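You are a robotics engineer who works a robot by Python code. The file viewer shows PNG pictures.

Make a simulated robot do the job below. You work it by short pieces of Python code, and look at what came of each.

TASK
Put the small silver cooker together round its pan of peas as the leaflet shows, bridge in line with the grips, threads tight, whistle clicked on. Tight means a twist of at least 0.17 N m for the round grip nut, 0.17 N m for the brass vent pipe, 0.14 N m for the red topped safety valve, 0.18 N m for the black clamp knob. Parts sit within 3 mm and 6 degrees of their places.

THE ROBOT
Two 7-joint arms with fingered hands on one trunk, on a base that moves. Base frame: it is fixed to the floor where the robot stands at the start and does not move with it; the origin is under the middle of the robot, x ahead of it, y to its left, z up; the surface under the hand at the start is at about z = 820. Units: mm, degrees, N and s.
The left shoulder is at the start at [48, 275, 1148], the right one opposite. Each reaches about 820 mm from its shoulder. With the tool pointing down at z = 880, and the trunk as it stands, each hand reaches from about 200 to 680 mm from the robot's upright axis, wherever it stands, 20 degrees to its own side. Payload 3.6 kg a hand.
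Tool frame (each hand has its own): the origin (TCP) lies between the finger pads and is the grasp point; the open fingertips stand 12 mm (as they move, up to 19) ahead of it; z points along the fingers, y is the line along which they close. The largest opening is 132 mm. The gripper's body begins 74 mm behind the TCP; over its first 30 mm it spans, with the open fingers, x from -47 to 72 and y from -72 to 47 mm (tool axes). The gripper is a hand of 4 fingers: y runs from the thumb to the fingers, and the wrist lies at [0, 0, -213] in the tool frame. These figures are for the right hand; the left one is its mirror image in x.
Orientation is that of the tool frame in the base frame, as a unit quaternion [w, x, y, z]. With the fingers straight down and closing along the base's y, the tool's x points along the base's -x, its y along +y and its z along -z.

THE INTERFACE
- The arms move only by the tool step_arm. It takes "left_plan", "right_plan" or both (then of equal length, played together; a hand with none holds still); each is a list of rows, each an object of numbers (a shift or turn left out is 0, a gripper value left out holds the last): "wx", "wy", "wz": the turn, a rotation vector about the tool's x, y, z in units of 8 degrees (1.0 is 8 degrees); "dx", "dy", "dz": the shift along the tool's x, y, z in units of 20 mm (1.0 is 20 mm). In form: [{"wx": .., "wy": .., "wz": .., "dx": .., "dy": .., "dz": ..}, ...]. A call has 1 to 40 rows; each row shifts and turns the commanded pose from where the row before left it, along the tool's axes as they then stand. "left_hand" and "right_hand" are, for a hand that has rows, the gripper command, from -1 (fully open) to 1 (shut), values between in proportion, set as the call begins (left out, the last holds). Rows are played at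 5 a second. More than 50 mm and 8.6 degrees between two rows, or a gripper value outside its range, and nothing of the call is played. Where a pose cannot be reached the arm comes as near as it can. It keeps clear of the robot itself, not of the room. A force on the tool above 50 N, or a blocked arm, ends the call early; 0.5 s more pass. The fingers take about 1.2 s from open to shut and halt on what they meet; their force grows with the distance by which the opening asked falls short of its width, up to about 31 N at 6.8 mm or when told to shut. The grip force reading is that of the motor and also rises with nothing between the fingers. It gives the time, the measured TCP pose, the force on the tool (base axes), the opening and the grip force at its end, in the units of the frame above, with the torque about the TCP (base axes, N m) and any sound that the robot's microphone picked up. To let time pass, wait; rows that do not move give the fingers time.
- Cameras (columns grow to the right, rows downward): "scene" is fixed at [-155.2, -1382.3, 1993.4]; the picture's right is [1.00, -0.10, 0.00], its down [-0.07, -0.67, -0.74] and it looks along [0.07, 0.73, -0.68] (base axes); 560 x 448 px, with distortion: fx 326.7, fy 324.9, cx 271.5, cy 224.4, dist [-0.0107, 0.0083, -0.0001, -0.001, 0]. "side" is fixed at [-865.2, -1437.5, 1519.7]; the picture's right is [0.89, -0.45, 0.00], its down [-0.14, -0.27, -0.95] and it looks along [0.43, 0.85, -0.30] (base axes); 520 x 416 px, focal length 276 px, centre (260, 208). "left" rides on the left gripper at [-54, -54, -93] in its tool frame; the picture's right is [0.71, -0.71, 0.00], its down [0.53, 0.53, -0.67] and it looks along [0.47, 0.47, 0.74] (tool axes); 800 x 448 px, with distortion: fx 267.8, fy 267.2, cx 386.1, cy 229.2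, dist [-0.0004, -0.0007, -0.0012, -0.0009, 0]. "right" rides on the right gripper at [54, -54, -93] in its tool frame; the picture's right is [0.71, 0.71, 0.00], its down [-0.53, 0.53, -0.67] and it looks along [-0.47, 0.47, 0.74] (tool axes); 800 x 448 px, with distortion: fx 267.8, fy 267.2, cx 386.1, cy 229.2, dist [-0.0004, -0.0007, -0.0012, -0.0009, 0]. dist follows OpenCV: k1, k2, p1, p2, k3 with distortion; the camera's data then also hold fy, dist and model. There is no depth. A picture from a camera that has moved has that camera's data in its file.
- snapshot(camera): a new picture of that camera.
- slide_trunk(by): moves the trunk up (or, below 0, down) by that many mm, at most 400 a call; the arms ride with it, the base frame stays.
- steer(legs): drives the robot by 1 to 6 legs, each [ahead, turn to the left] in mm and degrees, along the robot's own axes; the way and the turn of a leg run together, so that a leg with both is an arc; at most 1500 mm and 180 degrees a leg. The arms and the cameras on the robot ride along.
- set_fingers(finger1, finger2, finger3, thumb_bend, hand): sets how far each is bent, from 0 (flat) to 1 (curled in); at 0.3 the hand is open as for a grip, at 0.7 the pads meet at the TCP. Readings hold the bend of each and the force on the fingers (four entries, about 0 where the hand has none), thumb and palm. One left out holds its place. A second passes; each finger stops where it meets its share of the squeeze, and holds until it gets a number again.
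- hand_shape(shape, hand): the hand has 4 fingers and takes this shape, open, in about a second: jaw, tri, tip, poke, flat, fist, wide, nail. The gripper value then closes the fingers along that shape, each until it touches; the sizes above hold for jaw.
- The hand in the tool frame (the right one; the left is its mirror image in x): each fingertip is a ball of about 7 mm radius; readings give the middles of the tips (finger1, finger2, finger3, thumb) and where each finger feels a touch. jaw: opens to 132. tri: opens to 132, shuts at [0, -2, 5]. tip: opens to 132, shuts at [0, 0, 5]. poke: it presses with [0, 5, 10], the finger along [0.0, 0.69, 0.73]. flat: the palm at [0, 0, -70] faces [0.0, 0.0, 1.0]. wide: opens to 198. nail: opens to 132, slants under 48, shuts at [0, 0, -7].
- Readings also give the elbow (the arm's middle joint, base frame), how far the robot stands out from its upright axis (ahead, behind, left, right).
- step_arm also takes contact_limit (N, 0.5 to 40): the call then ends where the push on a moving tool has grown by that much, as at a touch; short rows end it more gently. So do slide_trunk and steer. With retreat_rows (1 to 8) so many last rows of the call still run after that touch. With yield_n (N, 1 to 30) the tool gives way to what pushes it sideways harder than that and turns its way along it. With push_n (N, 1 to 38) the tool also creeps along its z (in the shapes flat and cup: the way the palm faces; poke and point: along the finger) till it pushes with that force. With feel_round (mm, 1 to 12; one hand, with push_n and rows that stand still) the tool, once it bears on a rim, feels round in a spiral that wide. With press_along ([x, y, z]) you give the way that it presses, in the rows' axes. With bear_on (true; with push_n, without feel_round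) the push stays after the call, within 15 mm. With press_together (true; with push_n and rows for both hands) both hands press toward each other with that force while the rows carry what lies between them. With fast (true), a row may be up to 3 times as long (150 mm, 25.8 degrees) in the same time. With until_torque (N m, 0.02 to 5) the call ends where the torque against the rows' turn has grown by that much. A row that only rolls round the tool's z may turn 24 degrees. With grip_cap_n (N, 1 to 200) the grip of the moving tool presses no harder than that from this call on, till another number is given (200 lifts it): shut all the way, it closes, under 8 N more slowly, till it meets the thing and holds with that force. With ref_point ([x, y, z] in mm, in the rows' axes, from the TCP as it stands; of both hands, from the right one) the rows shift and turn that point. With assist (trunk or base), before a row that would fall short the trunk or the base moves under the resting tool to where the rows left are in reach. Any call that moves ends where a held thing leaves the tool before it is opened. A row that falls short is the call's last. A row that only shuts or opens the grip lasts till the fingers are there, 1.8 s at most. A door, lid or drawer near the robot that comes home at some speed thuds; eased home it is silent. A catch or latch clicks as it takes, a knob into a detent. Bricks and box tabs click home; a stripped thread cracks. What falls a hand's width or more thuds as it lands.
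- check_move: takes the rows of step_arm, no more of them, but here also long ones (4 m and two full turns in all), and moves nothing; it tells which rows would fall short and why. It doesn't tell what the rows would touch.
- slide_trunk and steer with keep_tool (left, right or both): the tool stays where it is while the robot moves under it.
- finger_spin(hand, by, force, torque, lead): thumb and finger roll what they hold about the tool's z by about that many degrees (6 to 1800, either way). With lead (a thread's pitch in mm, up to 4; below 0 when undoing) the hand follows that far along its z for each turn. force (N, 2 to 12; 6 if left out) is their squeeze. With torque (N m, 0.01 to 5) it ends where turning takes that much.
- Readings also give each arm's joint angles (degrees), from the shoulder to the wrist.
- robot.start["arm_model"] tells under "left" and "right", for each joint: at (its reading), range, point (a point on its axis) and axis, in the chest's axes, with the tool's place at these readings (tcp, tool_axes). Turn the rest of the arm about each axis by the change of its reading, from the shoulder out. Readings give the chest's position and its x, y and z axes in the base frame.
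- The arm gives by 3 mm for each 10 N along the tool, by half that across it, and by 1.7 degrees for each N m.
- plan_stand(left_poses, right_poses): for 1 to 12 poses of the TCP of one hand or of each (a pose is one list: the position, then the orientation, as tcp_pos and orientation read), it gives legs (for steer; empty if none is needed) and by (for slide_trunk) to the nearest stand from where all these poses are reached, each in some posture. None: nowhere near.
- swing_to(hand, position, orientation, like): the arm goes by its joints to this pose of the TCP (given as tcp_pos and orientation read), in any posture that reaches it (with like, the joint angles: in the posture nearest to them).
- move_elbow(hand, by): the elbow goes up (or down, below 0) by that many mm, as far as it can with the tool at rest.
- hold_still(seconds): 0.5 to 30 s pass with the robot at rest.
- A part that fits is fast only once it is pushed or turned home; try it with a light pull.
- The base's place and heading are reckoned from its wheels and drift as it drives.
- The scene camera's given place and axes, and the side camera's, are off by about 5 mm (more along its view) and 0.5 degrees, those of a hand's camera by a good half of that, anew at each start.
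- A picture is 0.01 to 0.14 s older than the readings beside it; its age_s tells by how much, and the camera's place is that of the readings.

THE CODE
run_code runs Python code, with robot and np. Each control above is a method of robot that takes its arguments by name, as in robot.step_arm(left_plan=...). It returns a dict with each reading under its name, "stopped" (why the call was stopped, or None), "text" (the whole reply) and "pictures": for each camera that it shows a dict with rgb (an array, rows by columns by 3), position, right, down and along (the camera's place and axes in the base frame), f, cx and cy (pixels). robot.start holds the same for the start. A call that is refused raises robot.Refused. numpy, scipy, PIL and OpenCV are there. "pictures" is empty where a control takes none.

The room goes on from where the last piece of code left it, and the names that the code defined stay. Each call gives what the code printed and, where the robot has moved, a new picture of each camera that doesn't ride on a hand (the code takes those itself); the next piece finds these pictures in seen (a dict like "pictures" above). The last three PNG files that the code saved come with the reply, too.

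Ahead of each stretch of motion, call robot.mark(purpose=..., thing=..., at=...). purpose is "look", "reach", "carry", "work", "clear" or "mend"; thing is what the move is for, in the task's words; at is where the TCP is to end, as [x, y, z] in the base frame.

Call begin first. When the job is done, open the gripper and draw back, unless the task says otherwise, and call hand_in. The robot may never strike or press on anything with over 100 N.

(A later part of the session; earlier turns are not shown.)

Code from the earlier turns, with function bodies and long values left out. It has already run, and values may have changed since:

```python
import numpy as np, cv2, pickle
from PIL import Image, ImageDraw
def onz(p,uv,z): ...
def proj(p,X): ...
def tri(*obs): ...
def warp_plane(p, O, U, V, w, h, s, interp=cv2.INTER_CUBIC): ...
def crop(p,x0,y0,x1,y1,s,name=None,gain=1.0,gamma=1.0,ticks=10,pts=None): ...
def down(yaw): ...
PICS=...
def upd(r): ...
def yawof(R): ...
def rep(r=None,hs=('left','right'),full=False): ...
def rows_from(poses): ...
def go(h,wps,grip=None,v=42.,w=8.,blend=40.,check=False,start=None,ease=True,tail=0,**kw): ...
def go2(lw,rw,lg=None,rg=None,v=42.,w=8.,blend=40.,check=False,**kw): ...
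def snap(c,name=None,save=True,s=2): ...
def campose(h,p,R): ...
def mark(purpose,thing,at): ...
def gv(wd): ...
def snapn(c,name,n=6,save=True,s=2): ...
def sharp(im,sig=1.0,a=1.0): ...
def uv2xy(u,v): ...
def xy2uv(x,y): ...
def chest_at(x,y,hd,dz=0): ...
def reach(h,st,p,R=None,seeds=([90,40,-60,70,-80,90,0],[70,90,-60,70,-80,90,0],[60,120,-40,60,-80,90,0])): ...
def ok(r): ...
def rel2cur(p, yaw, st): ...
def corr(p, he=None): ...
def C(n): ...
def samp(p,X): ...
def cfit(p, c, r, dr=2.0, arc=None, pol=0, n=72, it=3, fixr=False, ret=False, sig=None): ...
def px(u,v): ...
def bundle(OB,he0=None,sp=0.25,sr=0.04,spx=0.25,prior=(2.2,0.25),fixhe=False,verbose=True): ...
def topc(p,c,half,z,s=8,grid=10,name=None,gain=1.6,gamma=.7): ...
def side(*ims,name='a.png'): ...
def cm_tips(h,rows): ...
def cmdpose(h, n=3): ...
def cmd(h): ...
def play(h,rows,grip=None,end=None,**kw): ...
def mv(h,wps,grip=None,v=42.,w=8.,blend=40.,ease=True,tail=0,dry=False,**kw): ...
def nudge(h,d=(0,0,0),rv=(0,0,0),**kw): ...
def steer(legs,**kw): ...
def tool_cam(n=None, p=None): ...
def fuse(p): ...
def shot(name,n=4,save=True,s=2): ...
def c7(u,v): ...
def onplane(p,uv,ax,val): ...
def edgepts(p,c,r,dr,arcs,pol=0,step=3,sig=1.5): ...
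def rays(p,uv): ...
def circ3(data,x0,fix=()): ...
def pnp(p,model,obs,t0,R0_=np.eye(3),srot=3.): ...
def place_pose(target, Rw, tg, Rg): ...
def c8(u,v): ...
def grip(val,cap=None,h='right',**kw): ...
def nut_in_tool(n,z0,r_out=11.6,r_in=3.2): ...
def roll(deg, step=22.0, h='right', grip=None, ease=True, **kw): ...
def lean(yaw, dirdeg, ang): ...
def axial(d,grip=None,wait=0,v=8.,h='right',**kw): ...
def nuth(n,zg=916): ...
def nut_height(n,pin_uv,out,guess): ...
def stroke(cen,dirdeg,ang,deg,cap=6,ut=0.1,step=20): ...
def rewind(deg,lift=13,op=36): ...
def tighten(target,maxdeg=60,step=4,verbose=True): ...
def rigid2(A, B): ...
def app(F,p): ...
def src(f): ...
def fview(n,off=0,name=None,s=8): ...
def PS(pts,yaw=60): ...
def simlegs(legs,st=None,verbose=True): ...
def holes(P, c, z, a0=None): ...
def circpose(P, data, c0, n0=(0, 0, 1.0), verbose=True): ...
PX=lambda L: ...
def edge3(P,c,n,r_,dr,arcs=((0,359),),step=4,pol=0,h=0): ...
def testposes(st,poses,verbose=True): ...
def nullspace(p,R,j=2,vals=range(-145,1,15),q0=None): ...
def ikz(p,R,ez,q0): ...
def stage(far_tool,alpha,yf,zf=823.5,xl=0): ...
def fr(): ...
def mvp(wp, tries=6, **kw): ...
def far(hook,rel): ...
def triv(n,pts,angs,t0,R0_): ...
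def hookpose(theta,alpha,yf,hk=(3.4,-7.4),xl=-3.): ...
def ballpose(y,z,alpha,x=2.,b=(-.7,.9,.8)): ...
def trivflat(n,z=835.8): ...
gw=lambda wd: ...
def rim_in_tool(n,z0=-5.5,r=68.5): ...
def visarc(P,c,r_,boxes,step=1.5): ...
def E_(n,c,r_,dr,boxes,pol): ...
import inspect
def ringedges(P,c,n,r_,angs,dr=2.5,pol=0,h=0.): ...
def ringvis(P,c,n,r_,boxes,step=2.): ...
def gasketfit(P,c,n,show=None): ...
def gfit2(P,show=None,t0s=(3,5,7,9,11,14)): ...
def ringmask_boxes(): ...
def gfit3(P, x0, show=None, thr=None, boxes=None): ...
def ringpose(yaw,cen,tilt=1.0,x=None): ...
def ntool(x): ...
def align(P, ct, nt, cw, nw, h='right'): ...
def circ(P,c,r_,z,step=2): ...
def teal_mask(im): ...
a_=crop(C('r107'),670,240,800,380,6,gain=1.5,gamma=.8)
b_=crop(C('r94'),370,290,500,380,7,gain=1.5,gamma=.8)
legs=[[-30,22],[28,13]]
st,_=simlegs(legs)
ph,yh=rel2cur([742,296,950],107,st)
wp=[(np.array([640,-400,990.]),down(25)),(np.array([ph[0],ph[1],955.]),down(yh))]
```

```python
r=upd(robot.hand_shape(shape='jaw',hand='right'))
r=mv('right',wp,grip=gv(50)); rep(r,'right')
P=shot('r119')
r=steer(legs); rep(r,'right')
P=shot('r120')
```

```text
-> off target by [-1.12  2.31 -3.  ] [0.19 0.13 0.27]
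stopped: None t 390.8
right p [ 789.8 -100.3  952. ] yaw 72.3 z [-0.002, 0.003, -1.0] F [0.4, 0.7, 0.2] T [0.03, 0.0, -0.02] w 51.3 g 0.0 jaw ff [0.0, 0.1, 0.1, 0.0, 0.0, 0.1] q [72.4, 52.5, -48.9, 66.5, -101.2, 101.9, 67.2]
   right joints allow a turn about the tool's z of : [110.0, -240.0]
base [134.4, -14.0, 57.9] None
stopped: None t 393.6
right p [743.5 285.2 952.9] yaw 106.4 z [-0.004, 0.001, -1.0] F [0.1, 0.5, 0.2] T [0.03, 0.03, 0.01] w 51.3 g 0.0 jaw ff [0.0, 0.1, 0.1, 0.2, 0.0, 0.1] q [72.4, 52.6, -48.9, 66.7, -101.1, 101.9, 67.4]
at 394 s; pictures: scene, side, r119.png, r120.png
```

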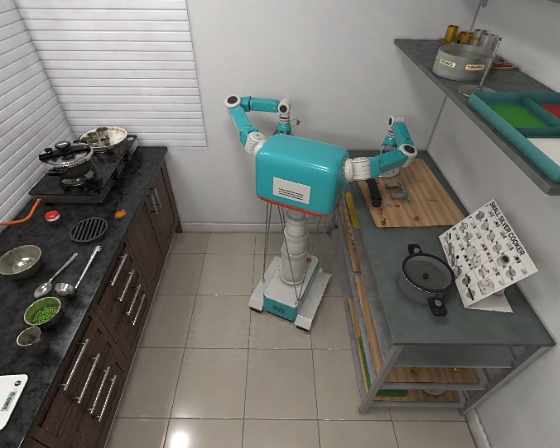

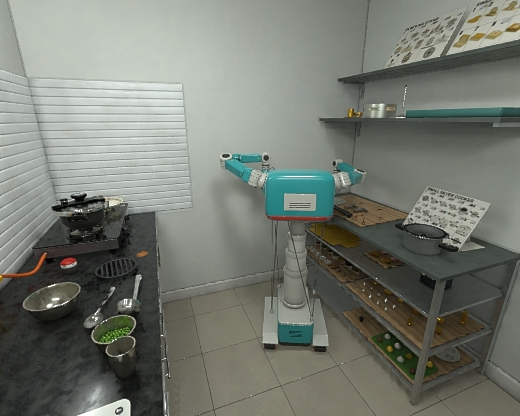

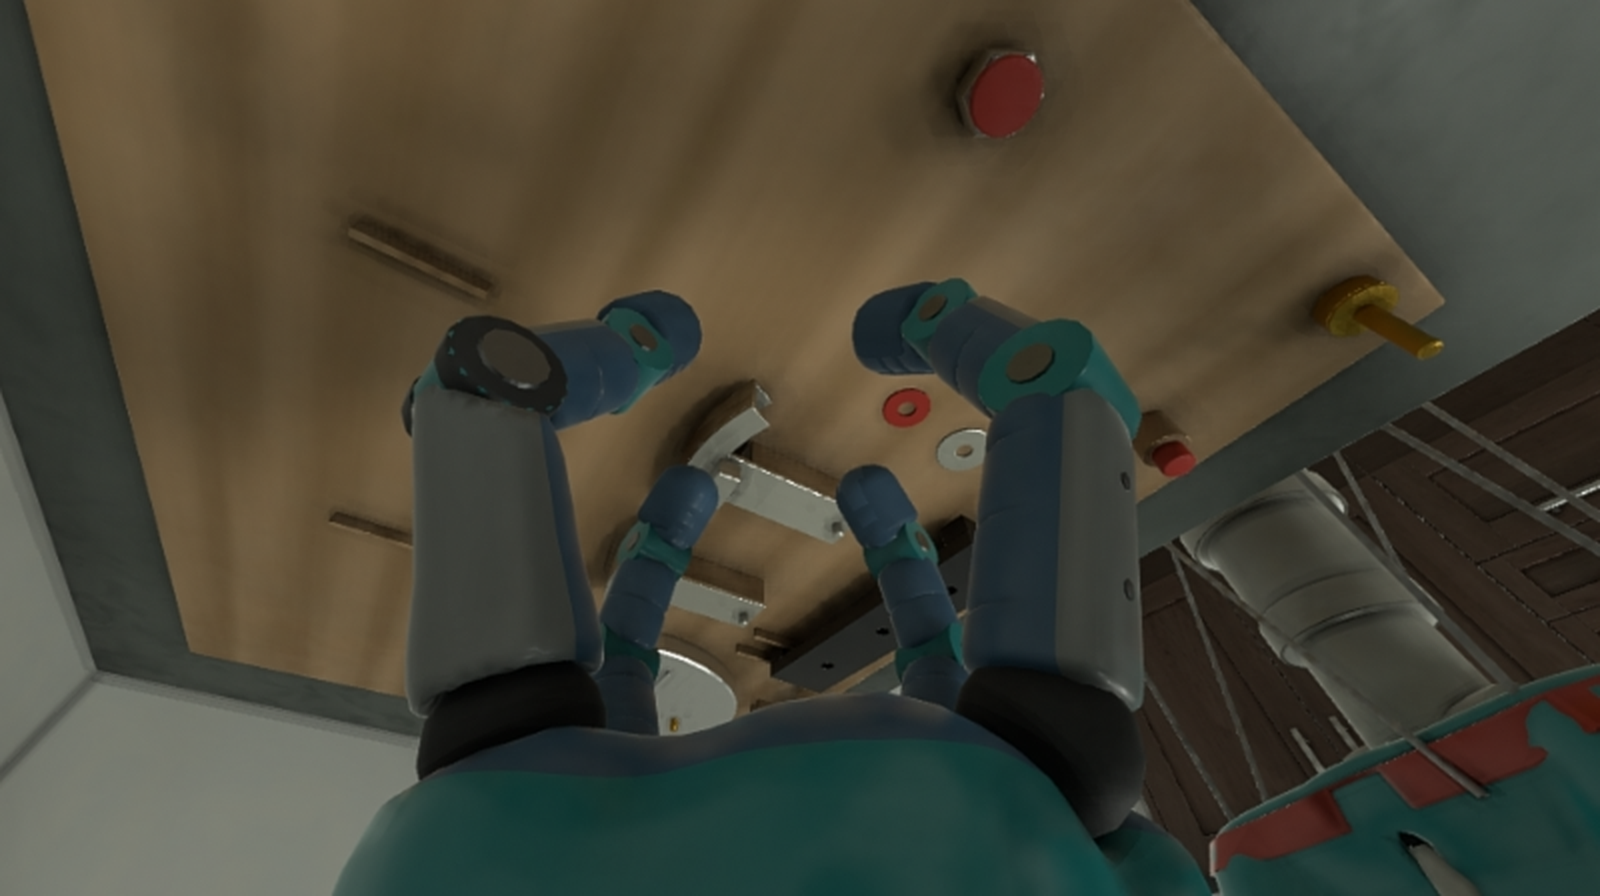

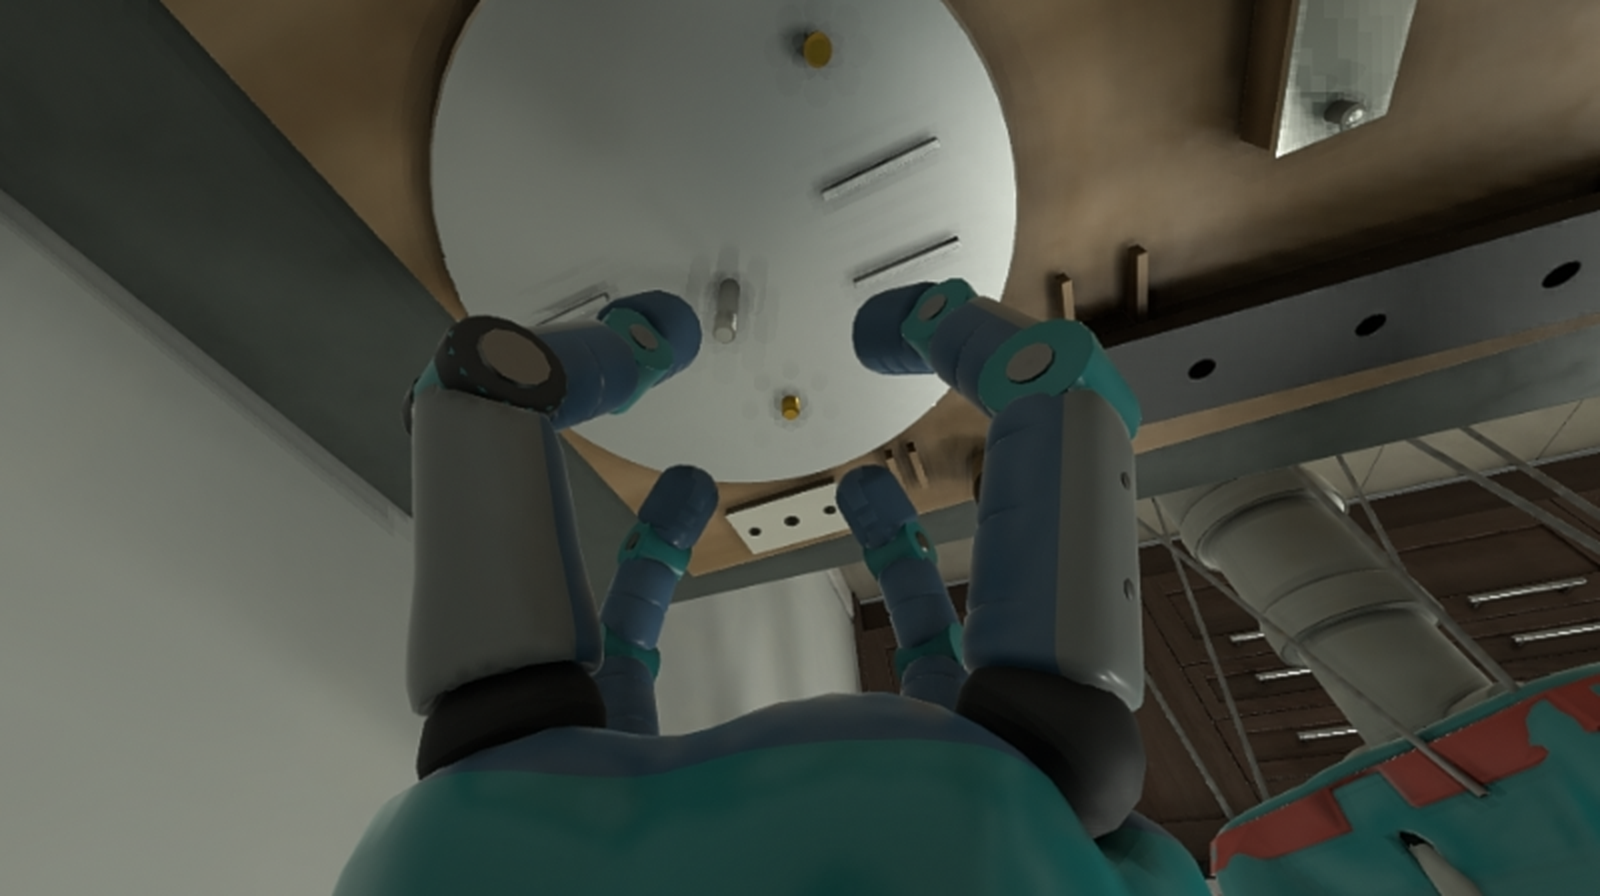

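```python
P=C('r120')
c0=np.array([740,305,846.9])
a=visarc(P,c0,109,[(420,0,520,305),(920,0,1030,290),(580,420,660,490),(715,440,840,490),(880,400,930,460)])
f=cfit(P,c0,109,dr=6,arc=a); print(f)
topc(P,f['c'],115,846.9,s=6,grid=10,name='a.png',gain=1.4,gamma=1)
crop(P,340,120,420,220,10,name='b.png',gain=1.5)
```

```text
{'c': array([741.53, 306.39, 846.9 ]), 'r': 106.65212858457322, 'med': 0.15998586276856486, 'n': 119, 'uv': array([364.4 , 143.45])}
at 394 s; pictures: a.png, b.png
```

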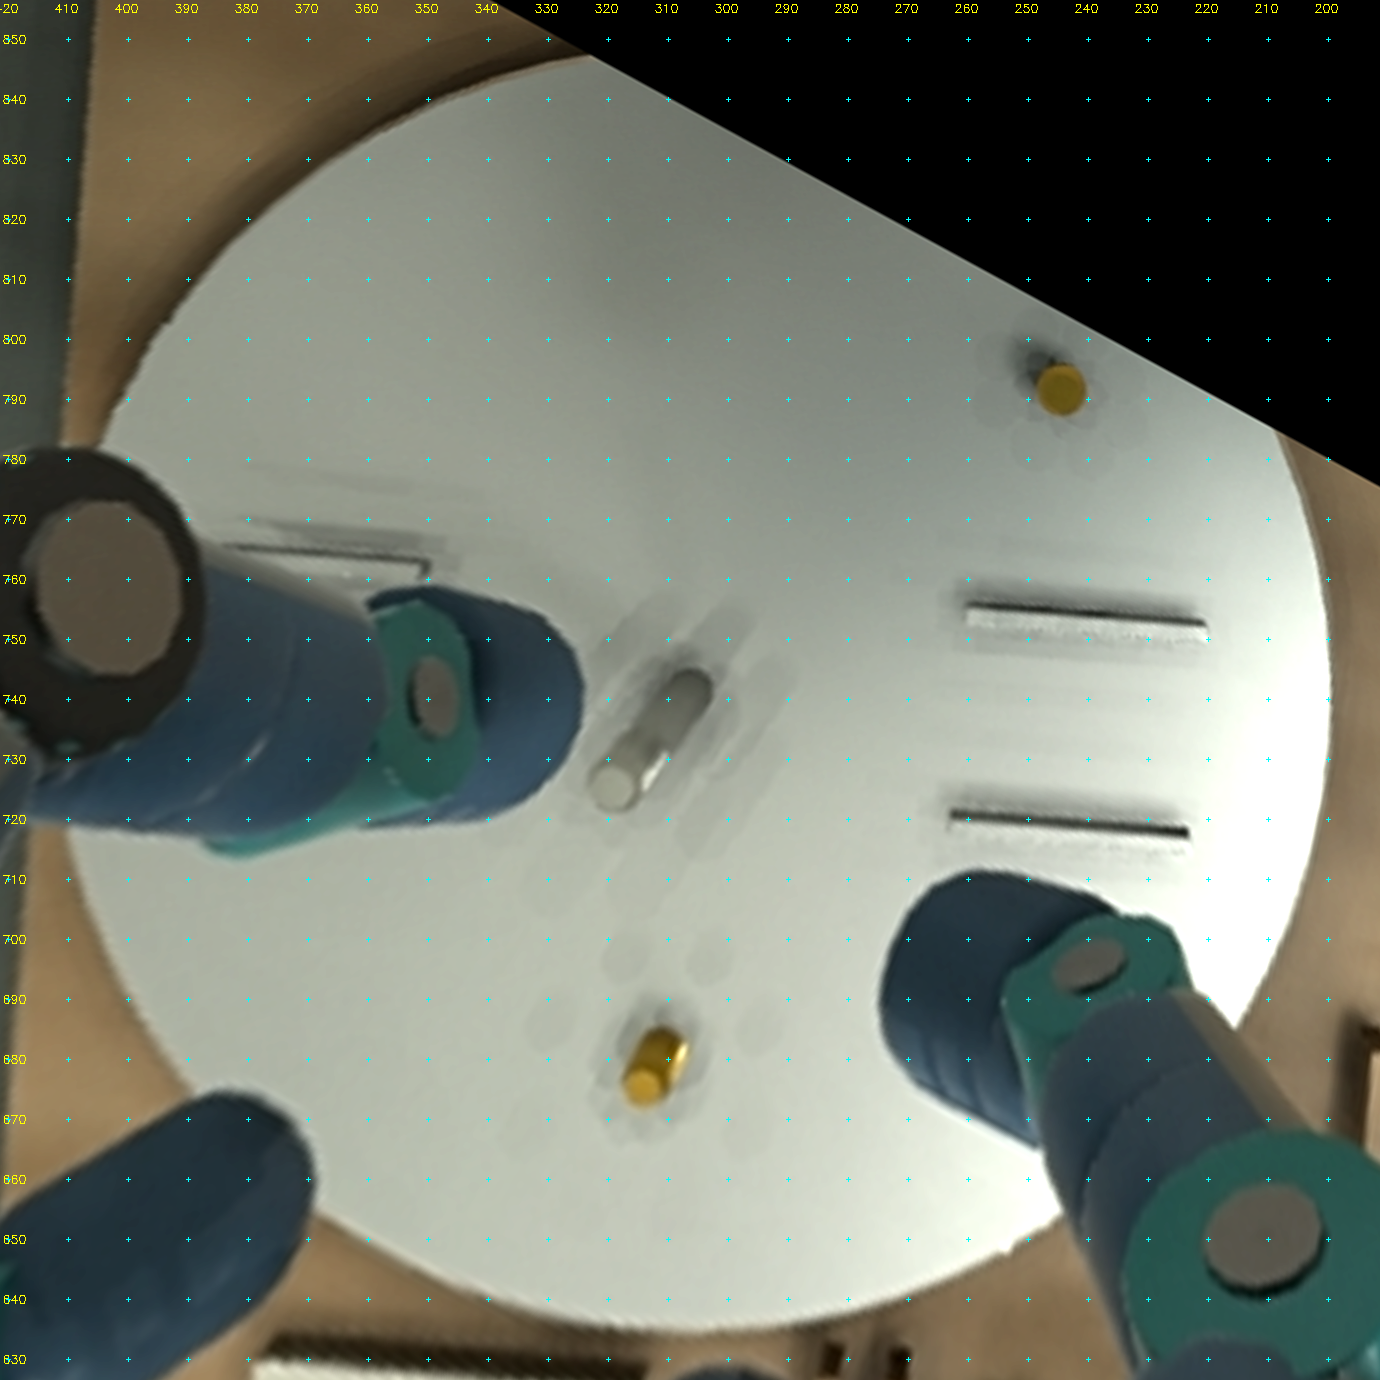

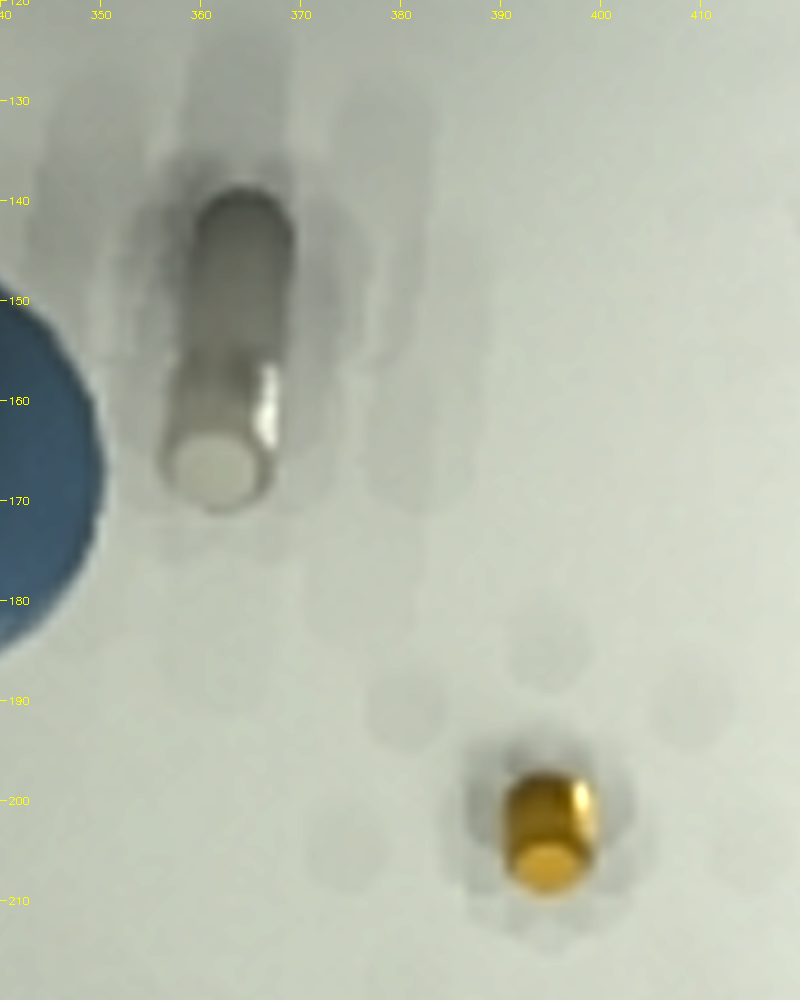

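```python
LC=np.array([741.5,306.4,846.9])
def zon_axis(P,uv,c):
    zs=np.arange(820,1050,.1); u=proj(P,np.c_[np.tile(c[:2],(len(zs),1)),zs]); d=np.linalg.norm(u-np.array(uv),axis=1); k=d.argmin(); return round(zs[k],1),round(d[k],2)
print(zon_axis(P,(361.5,167),LC), zon_axis(P,(364.3,143.3),LC))
vb=onz(P,(395,201),846.9); print(vb,np.degrees(np.arctan2(*(vb-LC)[1::-1])),np.linalg.norm((vb-LC)[:2]),zon_axis(P,(394.7,206.6),vb))
R=down(107)
r=mv('right',[(np.r_[LC[:2],905.],R),(np.r_[LC[:2],868.],R)],grip=gv(28),v=24,blend=15); rep(r,'right'); fr()
P=shot('r121')
```

```text
(np.float64(883.4), np.float64(0.35)) (np.float64(846.6), np.float64(0.13))
[681.1  311.01 846.9 ] 175.63257752287186 60.577013620733524 (np.float64(855.3), np.float64(0.53))
   -> off target by [-0.2 -0.5 -0.6] [-0.23 -0.12 -0.01]
stopped: None t 395.0
right p [741.3 305.9 867.4] yaw 107.0 z [0.002, -0.004, -1.0] F [0.4, -0.9, -0.2] T [0.0, 0.0, -0.01] w 26.3 g 0.0 jaw ff [0.1, 0.0, 0.0, 0.0, 0.0, 0.0] q [68.2, 46.0, -52.6, 59.1, -105.3, 92.8, 64.0]
   right joints allow a turn about the tool's z of : [110.0, -230.0]
   tips [[14.8, 0.2, 2.8], [0.2, 14.2, 3.2], [-13.8, -0.2, 1.9], [-0.1, -16.2, 3.2]] [0.67, 0.67, 0.67, 0.62] 
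   touch [None, [0.6, 4.6, -2.5], None, [1.9, -5.7, -1.8]]
at 395 s; pictures: scene, side, r121.png
```

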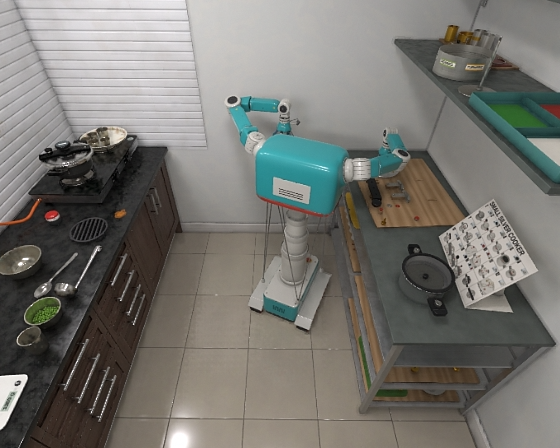

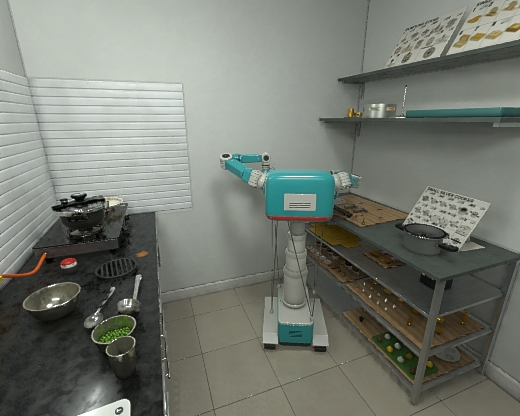

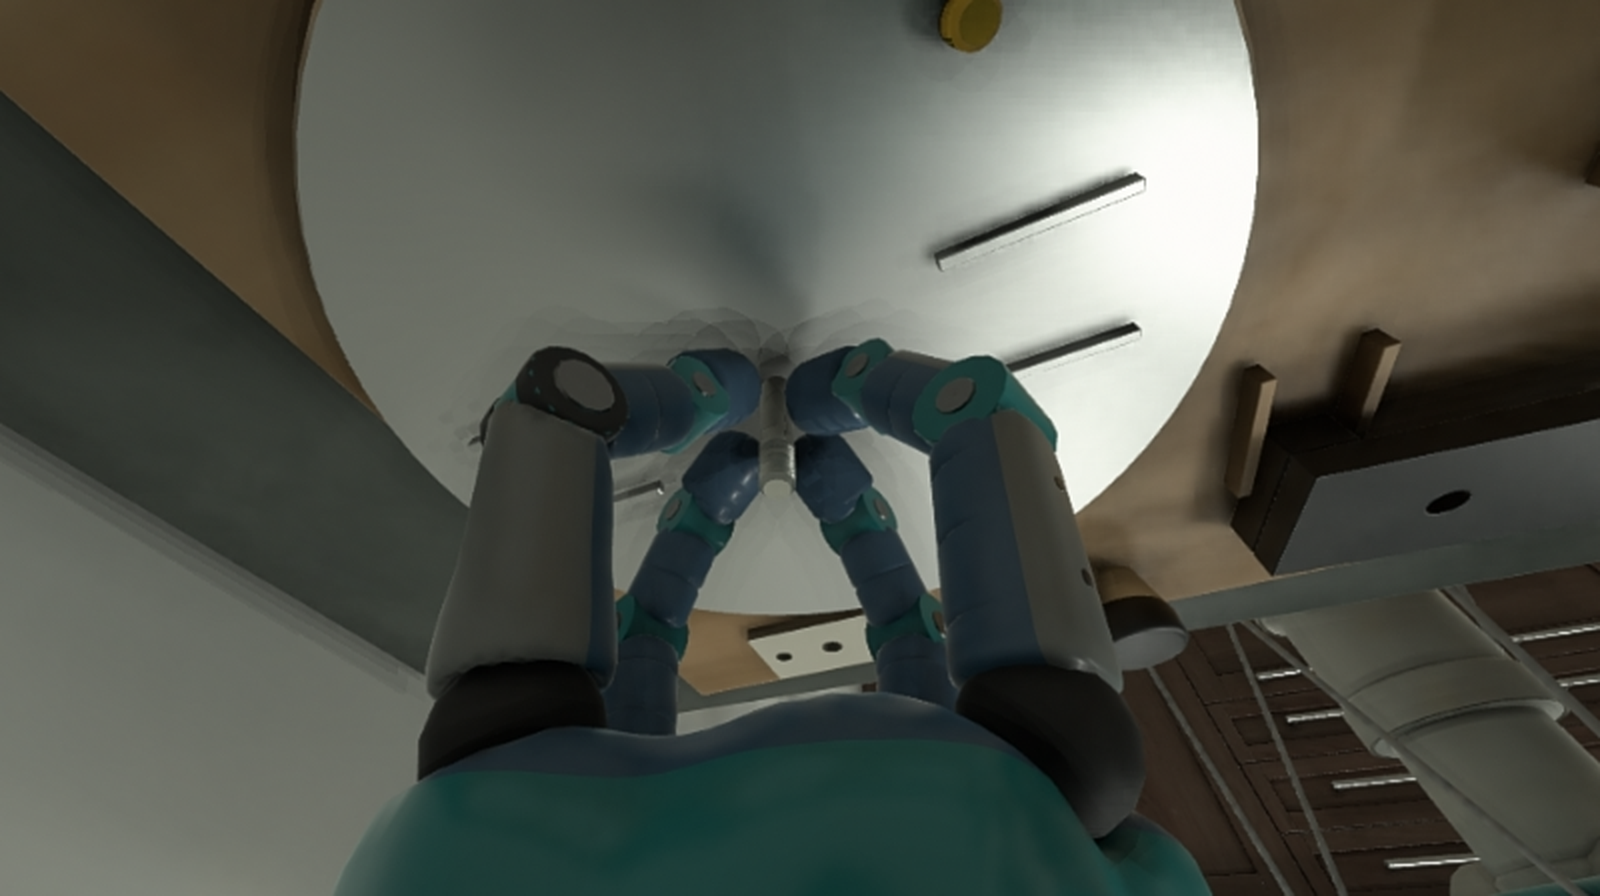

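```python
P=C('r121')
for z in (845,846,847,848):
    a=visarc(P,LC,107,[(280,0,480,490),(1090,0,1280,500),(700,590,850,620)]); f=cfit(P,np.r_[LC[:2],z],106.7,dr=3,arc=a)
    P0=C('r120'); a=visarc(P0,LC,107,[(420,0,520,305),(920,0,1030,290),(580,420,660,490),(715,440,840,490),(880,400,930,460)]); f0=cfit(P0,np.r_[LC[:2],z],106.7,dr=3,arc=a)
    print(z,f['c'],round(f['r'],2),f0['c'],round(f0['r'],2))
r=nudge('right',(0,0,-2)); r=grip(1,22)
mark('carry','lid',[573.6,-595,953])
r=axial(-14,v=5,wait=0); rep(r,'right'); fr()
P=shot('r122')
```

```text
845 [740.56 307.33 845.  ] 108.09 [740.84 306.97 845.  ] 107.66
846 [741.17 307.01 846.  ] 107.17 [741.2  306.68 846.  ] 107.12
847 [741.79 306.7  847.  ] 106.25 [741.56 306.39 847.  ] 106.59
848 [742.38 306.39 848.  ] 105.32 [741.91 306.09 848.  ] 106.05
   -> off target by [ 1.3  0.4 -0.6] [-0.14 -0.18 -0.01]
stopped: None t 398.8
right p [741.4 306.  865.9] yaw 107.0 z [0.002, -0.004, -1.0] F [-0.4, 0.1, -0.1] T [0.01, 0.02, 0.02] w 5.0 g 21.9 jaw ff [20.0, 19.7, 20.0, 0.0, 19.7, 0.0] q [68.0, 45.9, -52.7, 59.1, -105.3, 92.6, 64.1]
   left_mean force : [-0.04, 0.09, 0.02]
   right_mean force : [-0.14, -0.12, 0.24]
   right_touch : [[3.0, 0.1, 4.4], [-0.9, 4.0, 5.4], [-3.8, 0.6, 5.0], [-0.4, -4.4, 4.4]]
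   right joints allow a turn about the tool's z of : [110.0, -230.0]
   tips [[6.9, 0.1, 4.4], [0.3, 7.1, 4.8], [-8.1, 0.2, 3.6], [-0.4, -7.0, 4.9]]
stopped: None t 400.2
right p [742.8 306.8 881.1] yaw 107.0 z [0.002, -0.001, -1.0] F [0.3, -0.7, -4.6] T [-0.02, 0.0, -0.01] w 5.0 g 22.4 jaw ff [20.0, 19.7, 20.0, 0.0, 19.7, 0.0] q [69.1, 46.7, -52.3, 60.0, -104.7, 94.1, 64.5]
   right_touch : [[2.9, -0.7, 5.1], [-0.4, 4.5, 4.1], [-4.1, -0.9, 5.1], [0.4, -3.9, 3.4]]
   right joints allow a turn about the tool's z of : [110.0, -230.0]
   tips [[6.9, 0.1, 4.4], [0.3, 7.1, 4.8], [-8.1, 0.2, 3.6], [-0.4, -7.0, 4.9]] [0.7, 0.7, 0.7, 0.68] 
   touch [[2.9, -0.7, 5.1], [-0.4, 4.5, 4.1], [-4.1, -0.9, 5.1], [0.4, -3.9, 3.4]]
at 400 s; pictures: scene, side, r122.png
```

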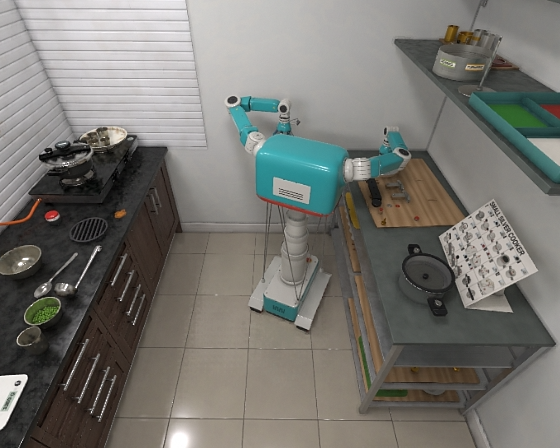

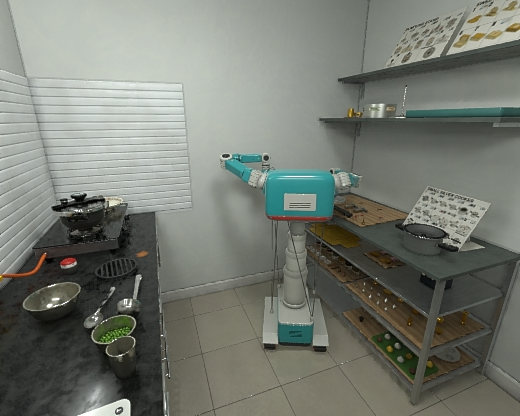

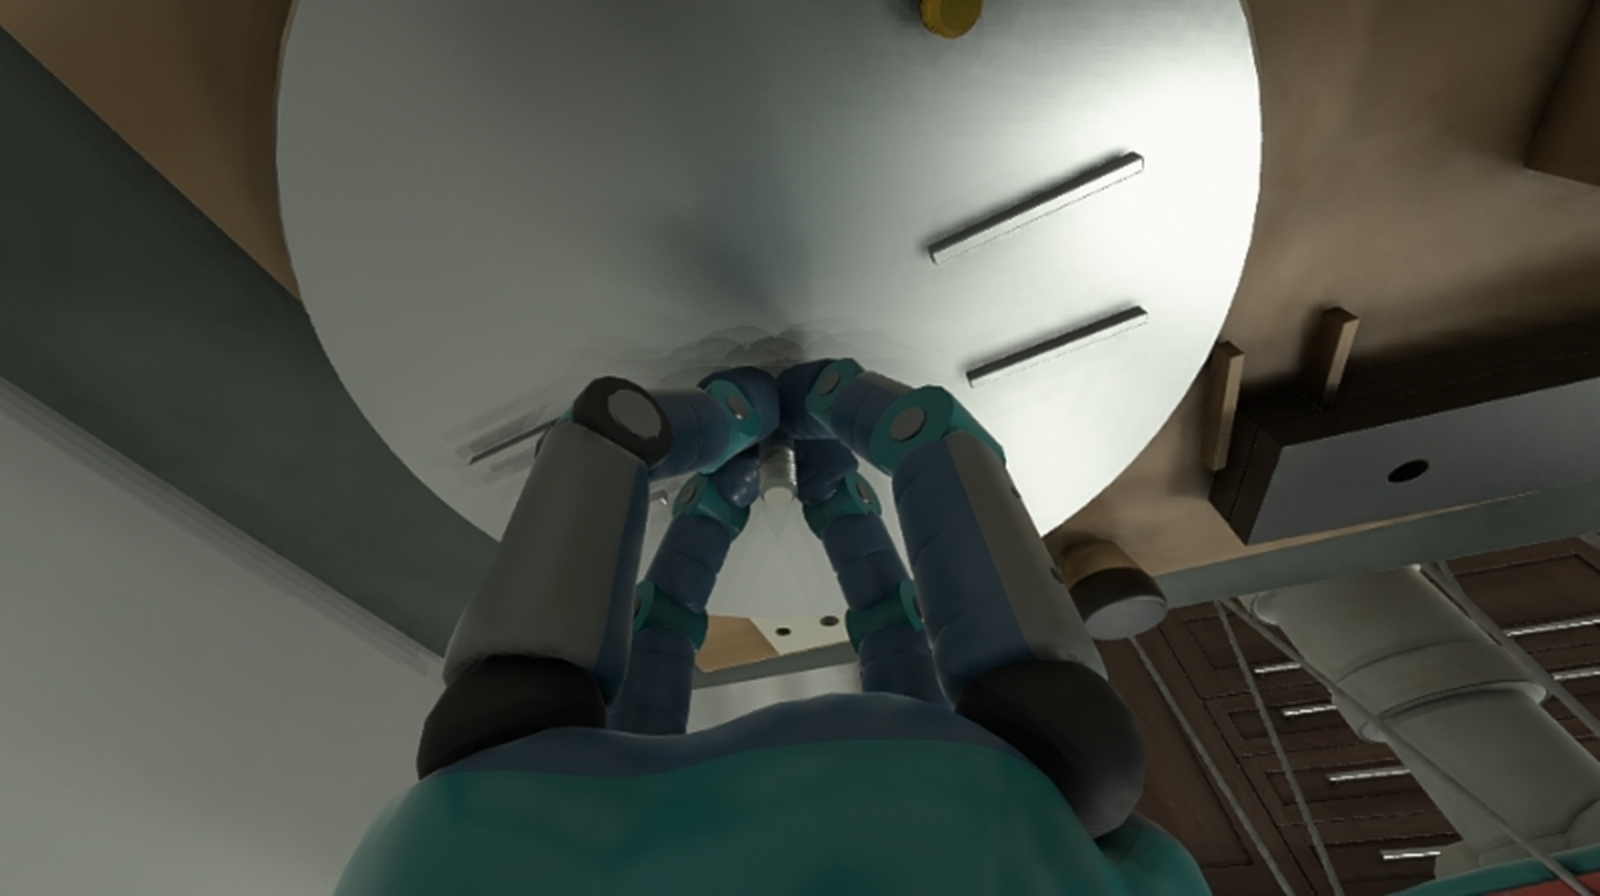

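```python
def lidfit(P,x0=None,show=None):
    p,R=P['tp']; c=p+R@(np.array([0,0,20.]) if x0 is None else x0[0]); n=-R[:,2] if x0 is None else R@x0[1]
    for dr in (4,2.5,1.5):
        a=ringvis(P,c,n,107.15,[(250,5,500,520),(1060,5,1300,510),(712,590,760,630)],step=1.5)
        u=ringedges(P,c,n,107.15,a,dr,0); c,n=circpose(P,[(107.15,0,u)],c,n,verbose=dr<2)
    print('   tool',R.T@(c-p),R.T@n)
    if show: crop(P,120,0,660,330,2.9,name=show,gain=1.2,ticks=20,pts=u)
    return R.T@(c-p),R.T@n
LX=lidfit(C('r122'))
simlegs([[-20,-35]])
r=mv('right',[(np.array([741,305,930.]),down(107)),(np.array([715,250,1000.]),down(100))],v=30); rep(r,'right')
r=steer([[-20,-35]]); rep(r,'right'); fr()
P=shot('r123'); LX=lidfit(P,LX)
```

```text
c [742.63 307.38 862.09] n [-0.01 -0.01  1.  ] tilt 1.0 toward -137 res 1.03
   tool [-0.71 -0.16 19.02] [ 0.01  0.02 -1.  ]
ends [119.7  -0.5  22.9] uv [119.  11.] max u 442 shoulder [ 271. -235.]
   -> off target by [0.  0.7 0.6] [-0.07 -0.09 -0.02]
stopped: None t 401.9
right p [ 715.   250.7 1000.6] yaw 100.0 z [0.002, -0.001, -1.0] F [0.2, -0.1, -5.8] T [0.03, 0.03, 0.01] w 5.0 g 22.0 jaw ff [19.6, 19.5, 19.9, 0.0, 19.7, 0.0] q [77.0, 62.8, -53.8, 81.4, -90.2, 103.6, 82.8]
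   right_touch : [[3.3, -0.4, 5.0], [-0.1, 4.9, 5.5], [-4.1, 0.3, 5.5], [0.3, -3.5, 3.9]]
   right joints allow a turn about the tool's z of : [90.0, -250.0]
base [113.7, 3.4, 23.3] None
stopped: None t 404.6
right p [ 739.  -108.4  999.8] yaw 65.5 z [0.0, 0.0, -1.0] F [-0.3, -0.2, -4.7] T [0.01, -0.01, -0.02] w 5.0 g 22.1 jaw ff [19.5, 19.0, 20.0, 0.0, 19.3, 0.1] q [77.0, 62.7, -53.8, 81.0, -90.2, 103.6, 82.5]
   right_touch : [[3.3, 0.5, 5.4], [0.6, 4.7, 5.2], [-3.8, 0.3, 3.6], [0.6, -3.6, 4.4]]
   tips [[6.9, 0.1, 4.4], [0.3, 7.1, 4.8], [-8.1, 0.2, 3.6], [-0.4, -7.0, 4.9]] [0.7, 0.7, 0.7, 0.68] 
   touch [[3.3, 0.5, 5.4], [0.6, 4.7, 5.2], [-3.8, 0.3, 3.6], [0.6, -3.6, 4.4]]
   c [ 740.23 -107.19  980.07] n [-0.03 -0.    1.  ] tilt 1.7 toward -174 res 0.75
   tool [-1.29  0.03 19.03] [ 0.02  0.03 -1.  ]
at 405 s; pictures: scene, side, r123.png
```

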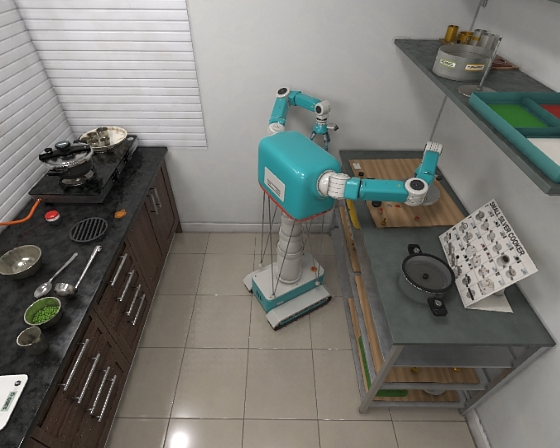

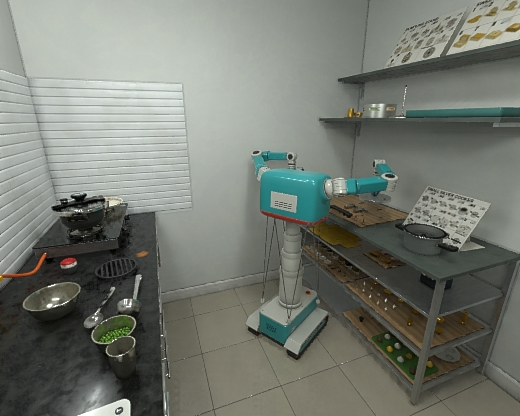

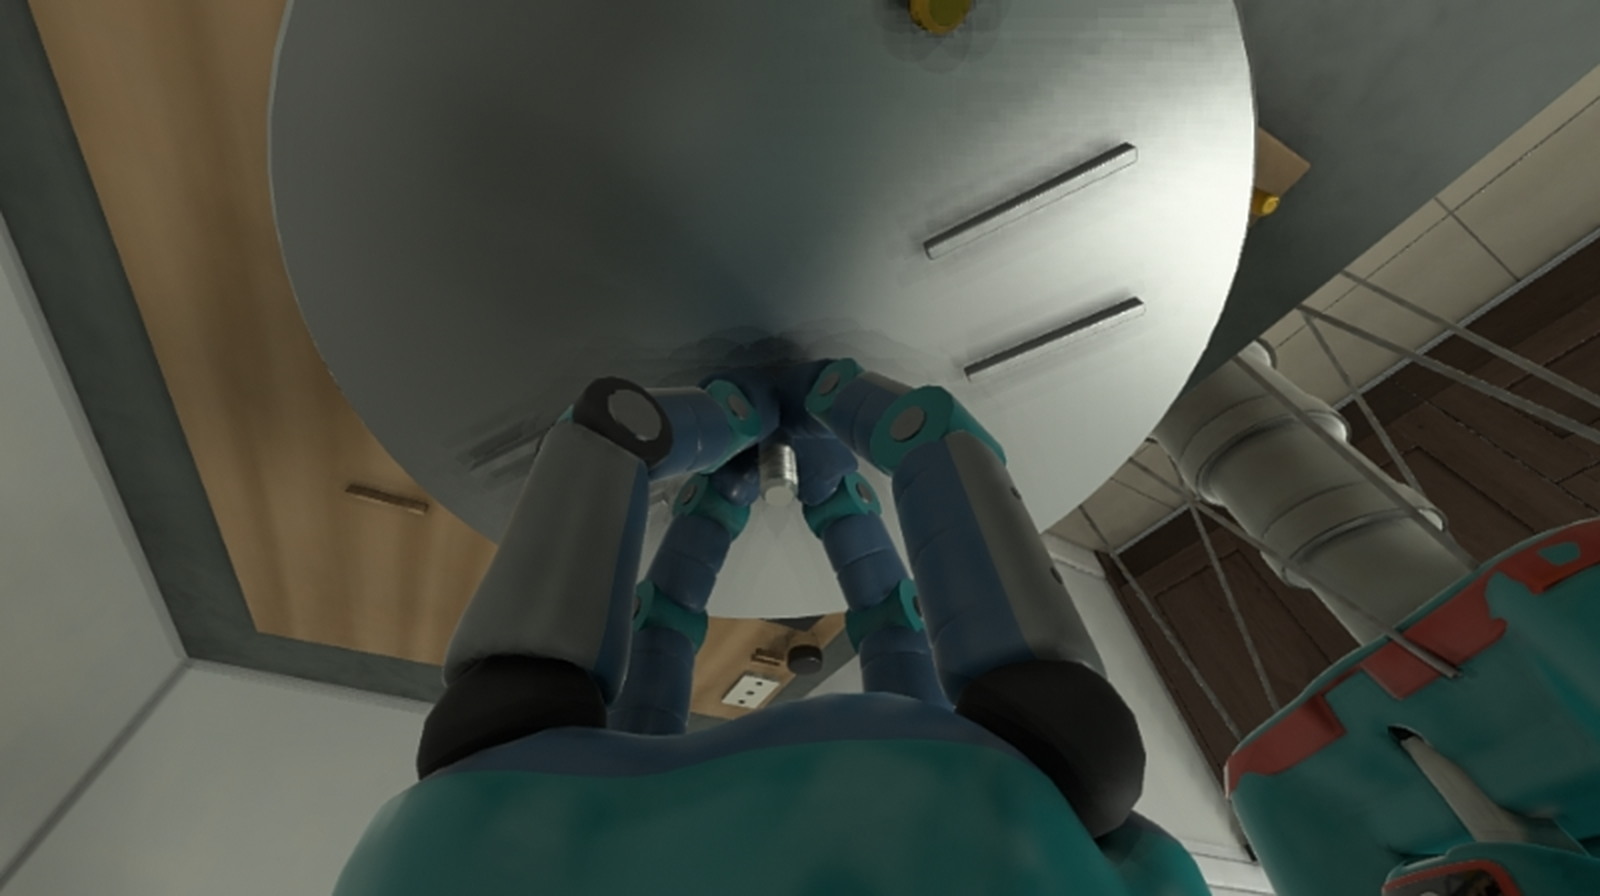

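```python
P=C('r123'); p,R=P['tp']; c=p+R@LX[0]; n=R@LX[1]
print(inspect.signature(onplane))
def onpl(P,uv,c,n):
    o,d=rays(P,np.atleast_2d(np.array(uv,float))); t=((c-o)@n)/(d@n); return o+d*t[:,None]
def lidspin(P,LX,name=None):
    p,R=P['tp']; c=p+R@LX[0]; n=R@LX[1]; e1=R[:,0]-n*(n@R[:,0]); e1/=np.linalg.norm(e1); e2=np.cross(-n,e1)
    im=warp_plane(P,c+3*n+e1*20-e2*70,e1,e2,80,110,10); im=np.clip(im*1.2,0,255).astype(np.uint8)
    for x in range(20,101,10):
        for y in range(-70,41,10): cv2.drawMarker(im,((x-20)*10,(y+70)*10),(255,0,0),cv2.MARKER_CROSS,7,1)
        cv2.putText(im,str(x),((x-20)*10,12),0,.45,(255,0,0),1)
    for y in range(-70,41,10): cv2.putText(im,str(y),(2,(y+70)*10),0,.45,(255,0,0),1)
    if name: Image.fromarray(im).save(name)
lidspin(P,LX,'a.png')
# free part of the picture
free=np.zeros((448,800),np.uint8)
cv2.fillPoly(free,[(np.array([(0,0),(285,0),(262,150),(290,320),(380,465),(490,545),(440,660),(410,780),(330,895),(0,895)])/2).astype(np.int32),(np.array([(1250,0),(1599,0),(1599,895),(1230,895),(1150,760),(1100,660),(1050,540),(1180,410),(1260,220)])/2).astype(np.int32)],1)
T=tool_cam('r123')
an=np.radians(np.arange(0,360,3)); G=np.r_[573.6,-595,932.5]+102.3*np.stack([np.cos(an),np.sin(an),0*an],1); N=np.array([[593.5,-456,912.3],[553.7,-734,912.3]])
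def vis(p,yaw):
    R=down(yaw); out=[]
    for X in (G,N):
        Xt=(X-p)@R; uv=proj(T,Xt); okk=((Xt-T['position'])@T['along']>5)&(uv[:,0]>0)&(uv[:,0]<799)&(uv[:,1]>0)&(uv[:,1]<447)
        m=np.zeros(len(X),bool); m[okk]=free[uv[okk,1].astype(int),uv[okk,0].astype(int)]>0; out.append(m)
    return int(out[0].sum()*3),out[1].astype(int).tolist()
for xy in [(640,-420),(600,-450),(560,-450),(520,-470),(490,-500),(640,-520),(520,-540),(660,-560),(480,-560)]:
    print(xy,[(y,vis(np.r_[xy,985.],y)) for y in (15,35,55)])
```

```text
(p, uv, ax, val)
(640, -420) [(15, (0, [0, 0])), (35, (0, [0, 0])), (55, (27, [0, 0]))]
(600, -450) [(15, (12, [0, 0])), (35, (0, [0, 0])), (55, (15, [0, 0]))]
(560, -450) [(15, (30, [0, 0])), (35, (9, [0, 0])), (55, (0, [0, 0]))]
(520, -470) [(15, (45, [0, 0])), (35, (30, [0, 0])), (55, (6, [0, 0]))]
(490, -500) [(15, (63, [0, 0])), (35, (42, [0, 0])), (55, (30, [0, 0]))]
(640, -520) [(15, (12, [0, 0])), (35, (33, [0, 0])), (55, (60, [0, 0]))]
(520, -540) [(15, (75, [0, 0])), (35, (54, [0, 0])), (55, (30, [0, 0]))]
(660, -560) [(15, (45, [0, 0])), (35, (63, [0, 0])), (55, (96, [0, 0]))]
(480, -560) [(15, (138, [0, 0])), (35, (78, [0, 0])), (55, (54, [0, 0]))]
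at 405 s; pictures: a.png
```

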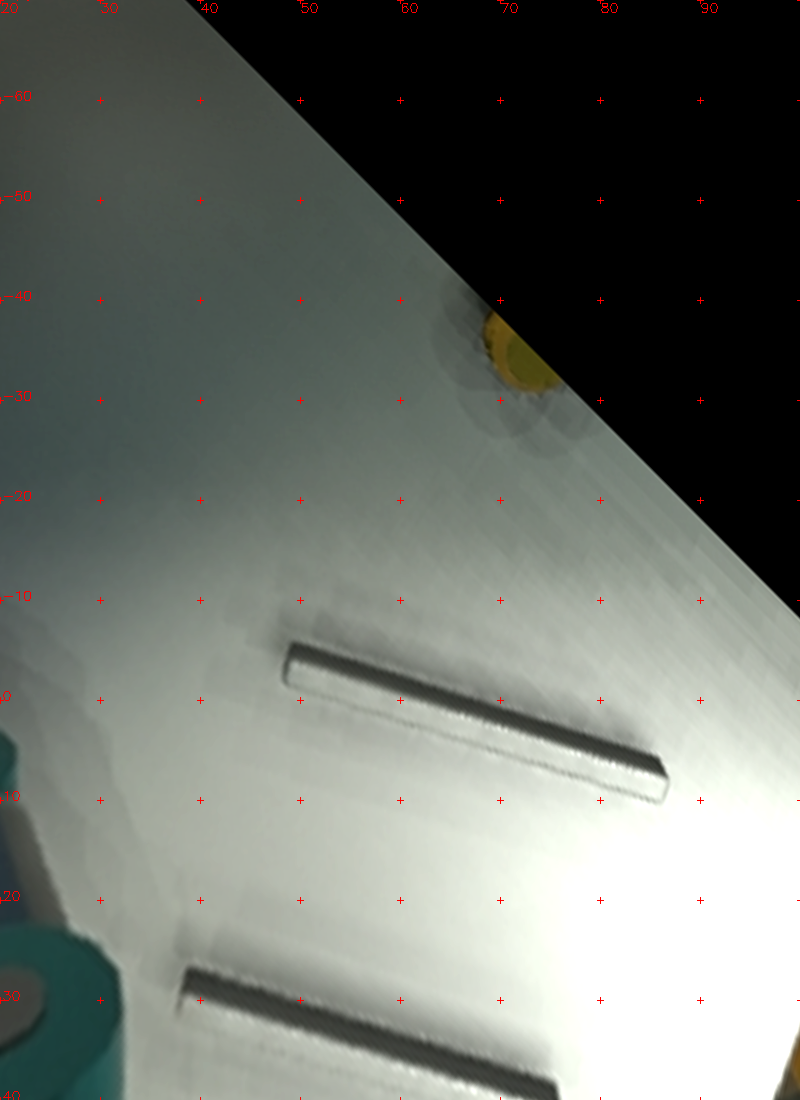

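```python
for n_,uv,pc in (('r118',(552,57),(573.7,-594.9)),('r113',(628,239),(573.7,-595.9)),('r114',(620,266),(572.7,-595.8))):
    X=onz(C(n_),px(*uv),912.3); d=X[:2]-pc; print(n_,X,np.linalg.norm(d),np.degrees(np.arctan2(-d[1],-d[0])))
wp=[(np.array([600,-330,1000.]),down(40)),(np.array([505,-545,985.]),down(9.3))]
mv('right',wp+[(np.array([574,-595,980.]),down(9.3)),(np.array([574,-595,950.]),down(9.3))],dry=True)
r=mv('right',wp,v=32,w=6); rep(r,'right')
P=shot('r124'); LX=lidfit(P,LX); lidspin(P,LX,'a.png')
```

```text
r118 [ 553.17 -733.06  912.3 ] 139.67802337366984 81.54818727236031
r113 [ 552.88 -733.14  912.3 ] 138.81239083169646 81.37541887109754
r114 [ 552.46 -733.57  912.3 ] 139.24860469541733 81.64304581771187
16 rows every row is in reach
right fingertips at the last pose, as now bent (base frame): [[567.0, -596.0, 945.0], [573.0, -588.0, 945.0], [582.0, -594.0, 946.0], [575.0, -602.0, 946.0]]
   -> off target by [ 0.4  1.2 -0.8] [-0.01  0.11  0.22]
stopped: None t 408.6
right p [ 505.4 -543.8  984.2] yaw 9.5 z [-0.002, -0.0, -1.0] F [-0.5, -0.4, -3.3] T [0.0, -0.03, 0.0] w 5.1 g 22.2 jaw ff [19.4, 19.7, 20.0, 0.0, 19.6, 0.0] q [48.0, 144.4, -83.8, 109.3, -54.4, 61.9, 73.0]
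   right_touch : [[2.4, 0.0, 5.4], [0.3, 3.7, 4.0], [-4.4, 0.6, 3.9], [0.1, -4.7, 4.1]]
   right joints allow a turn about the tool's z of : [110.0, -250.0]
   c [ 505.94 -544.9   964.97] n [-0.02  0.02  1.  ] tilt 1.4 toward 135 res 1.3
   tool [-0.65 -1.02 19.23] [ 0.02  0.02 -1.  ]
at 409 s; pictures: scene, side, r124.png, a.png
```

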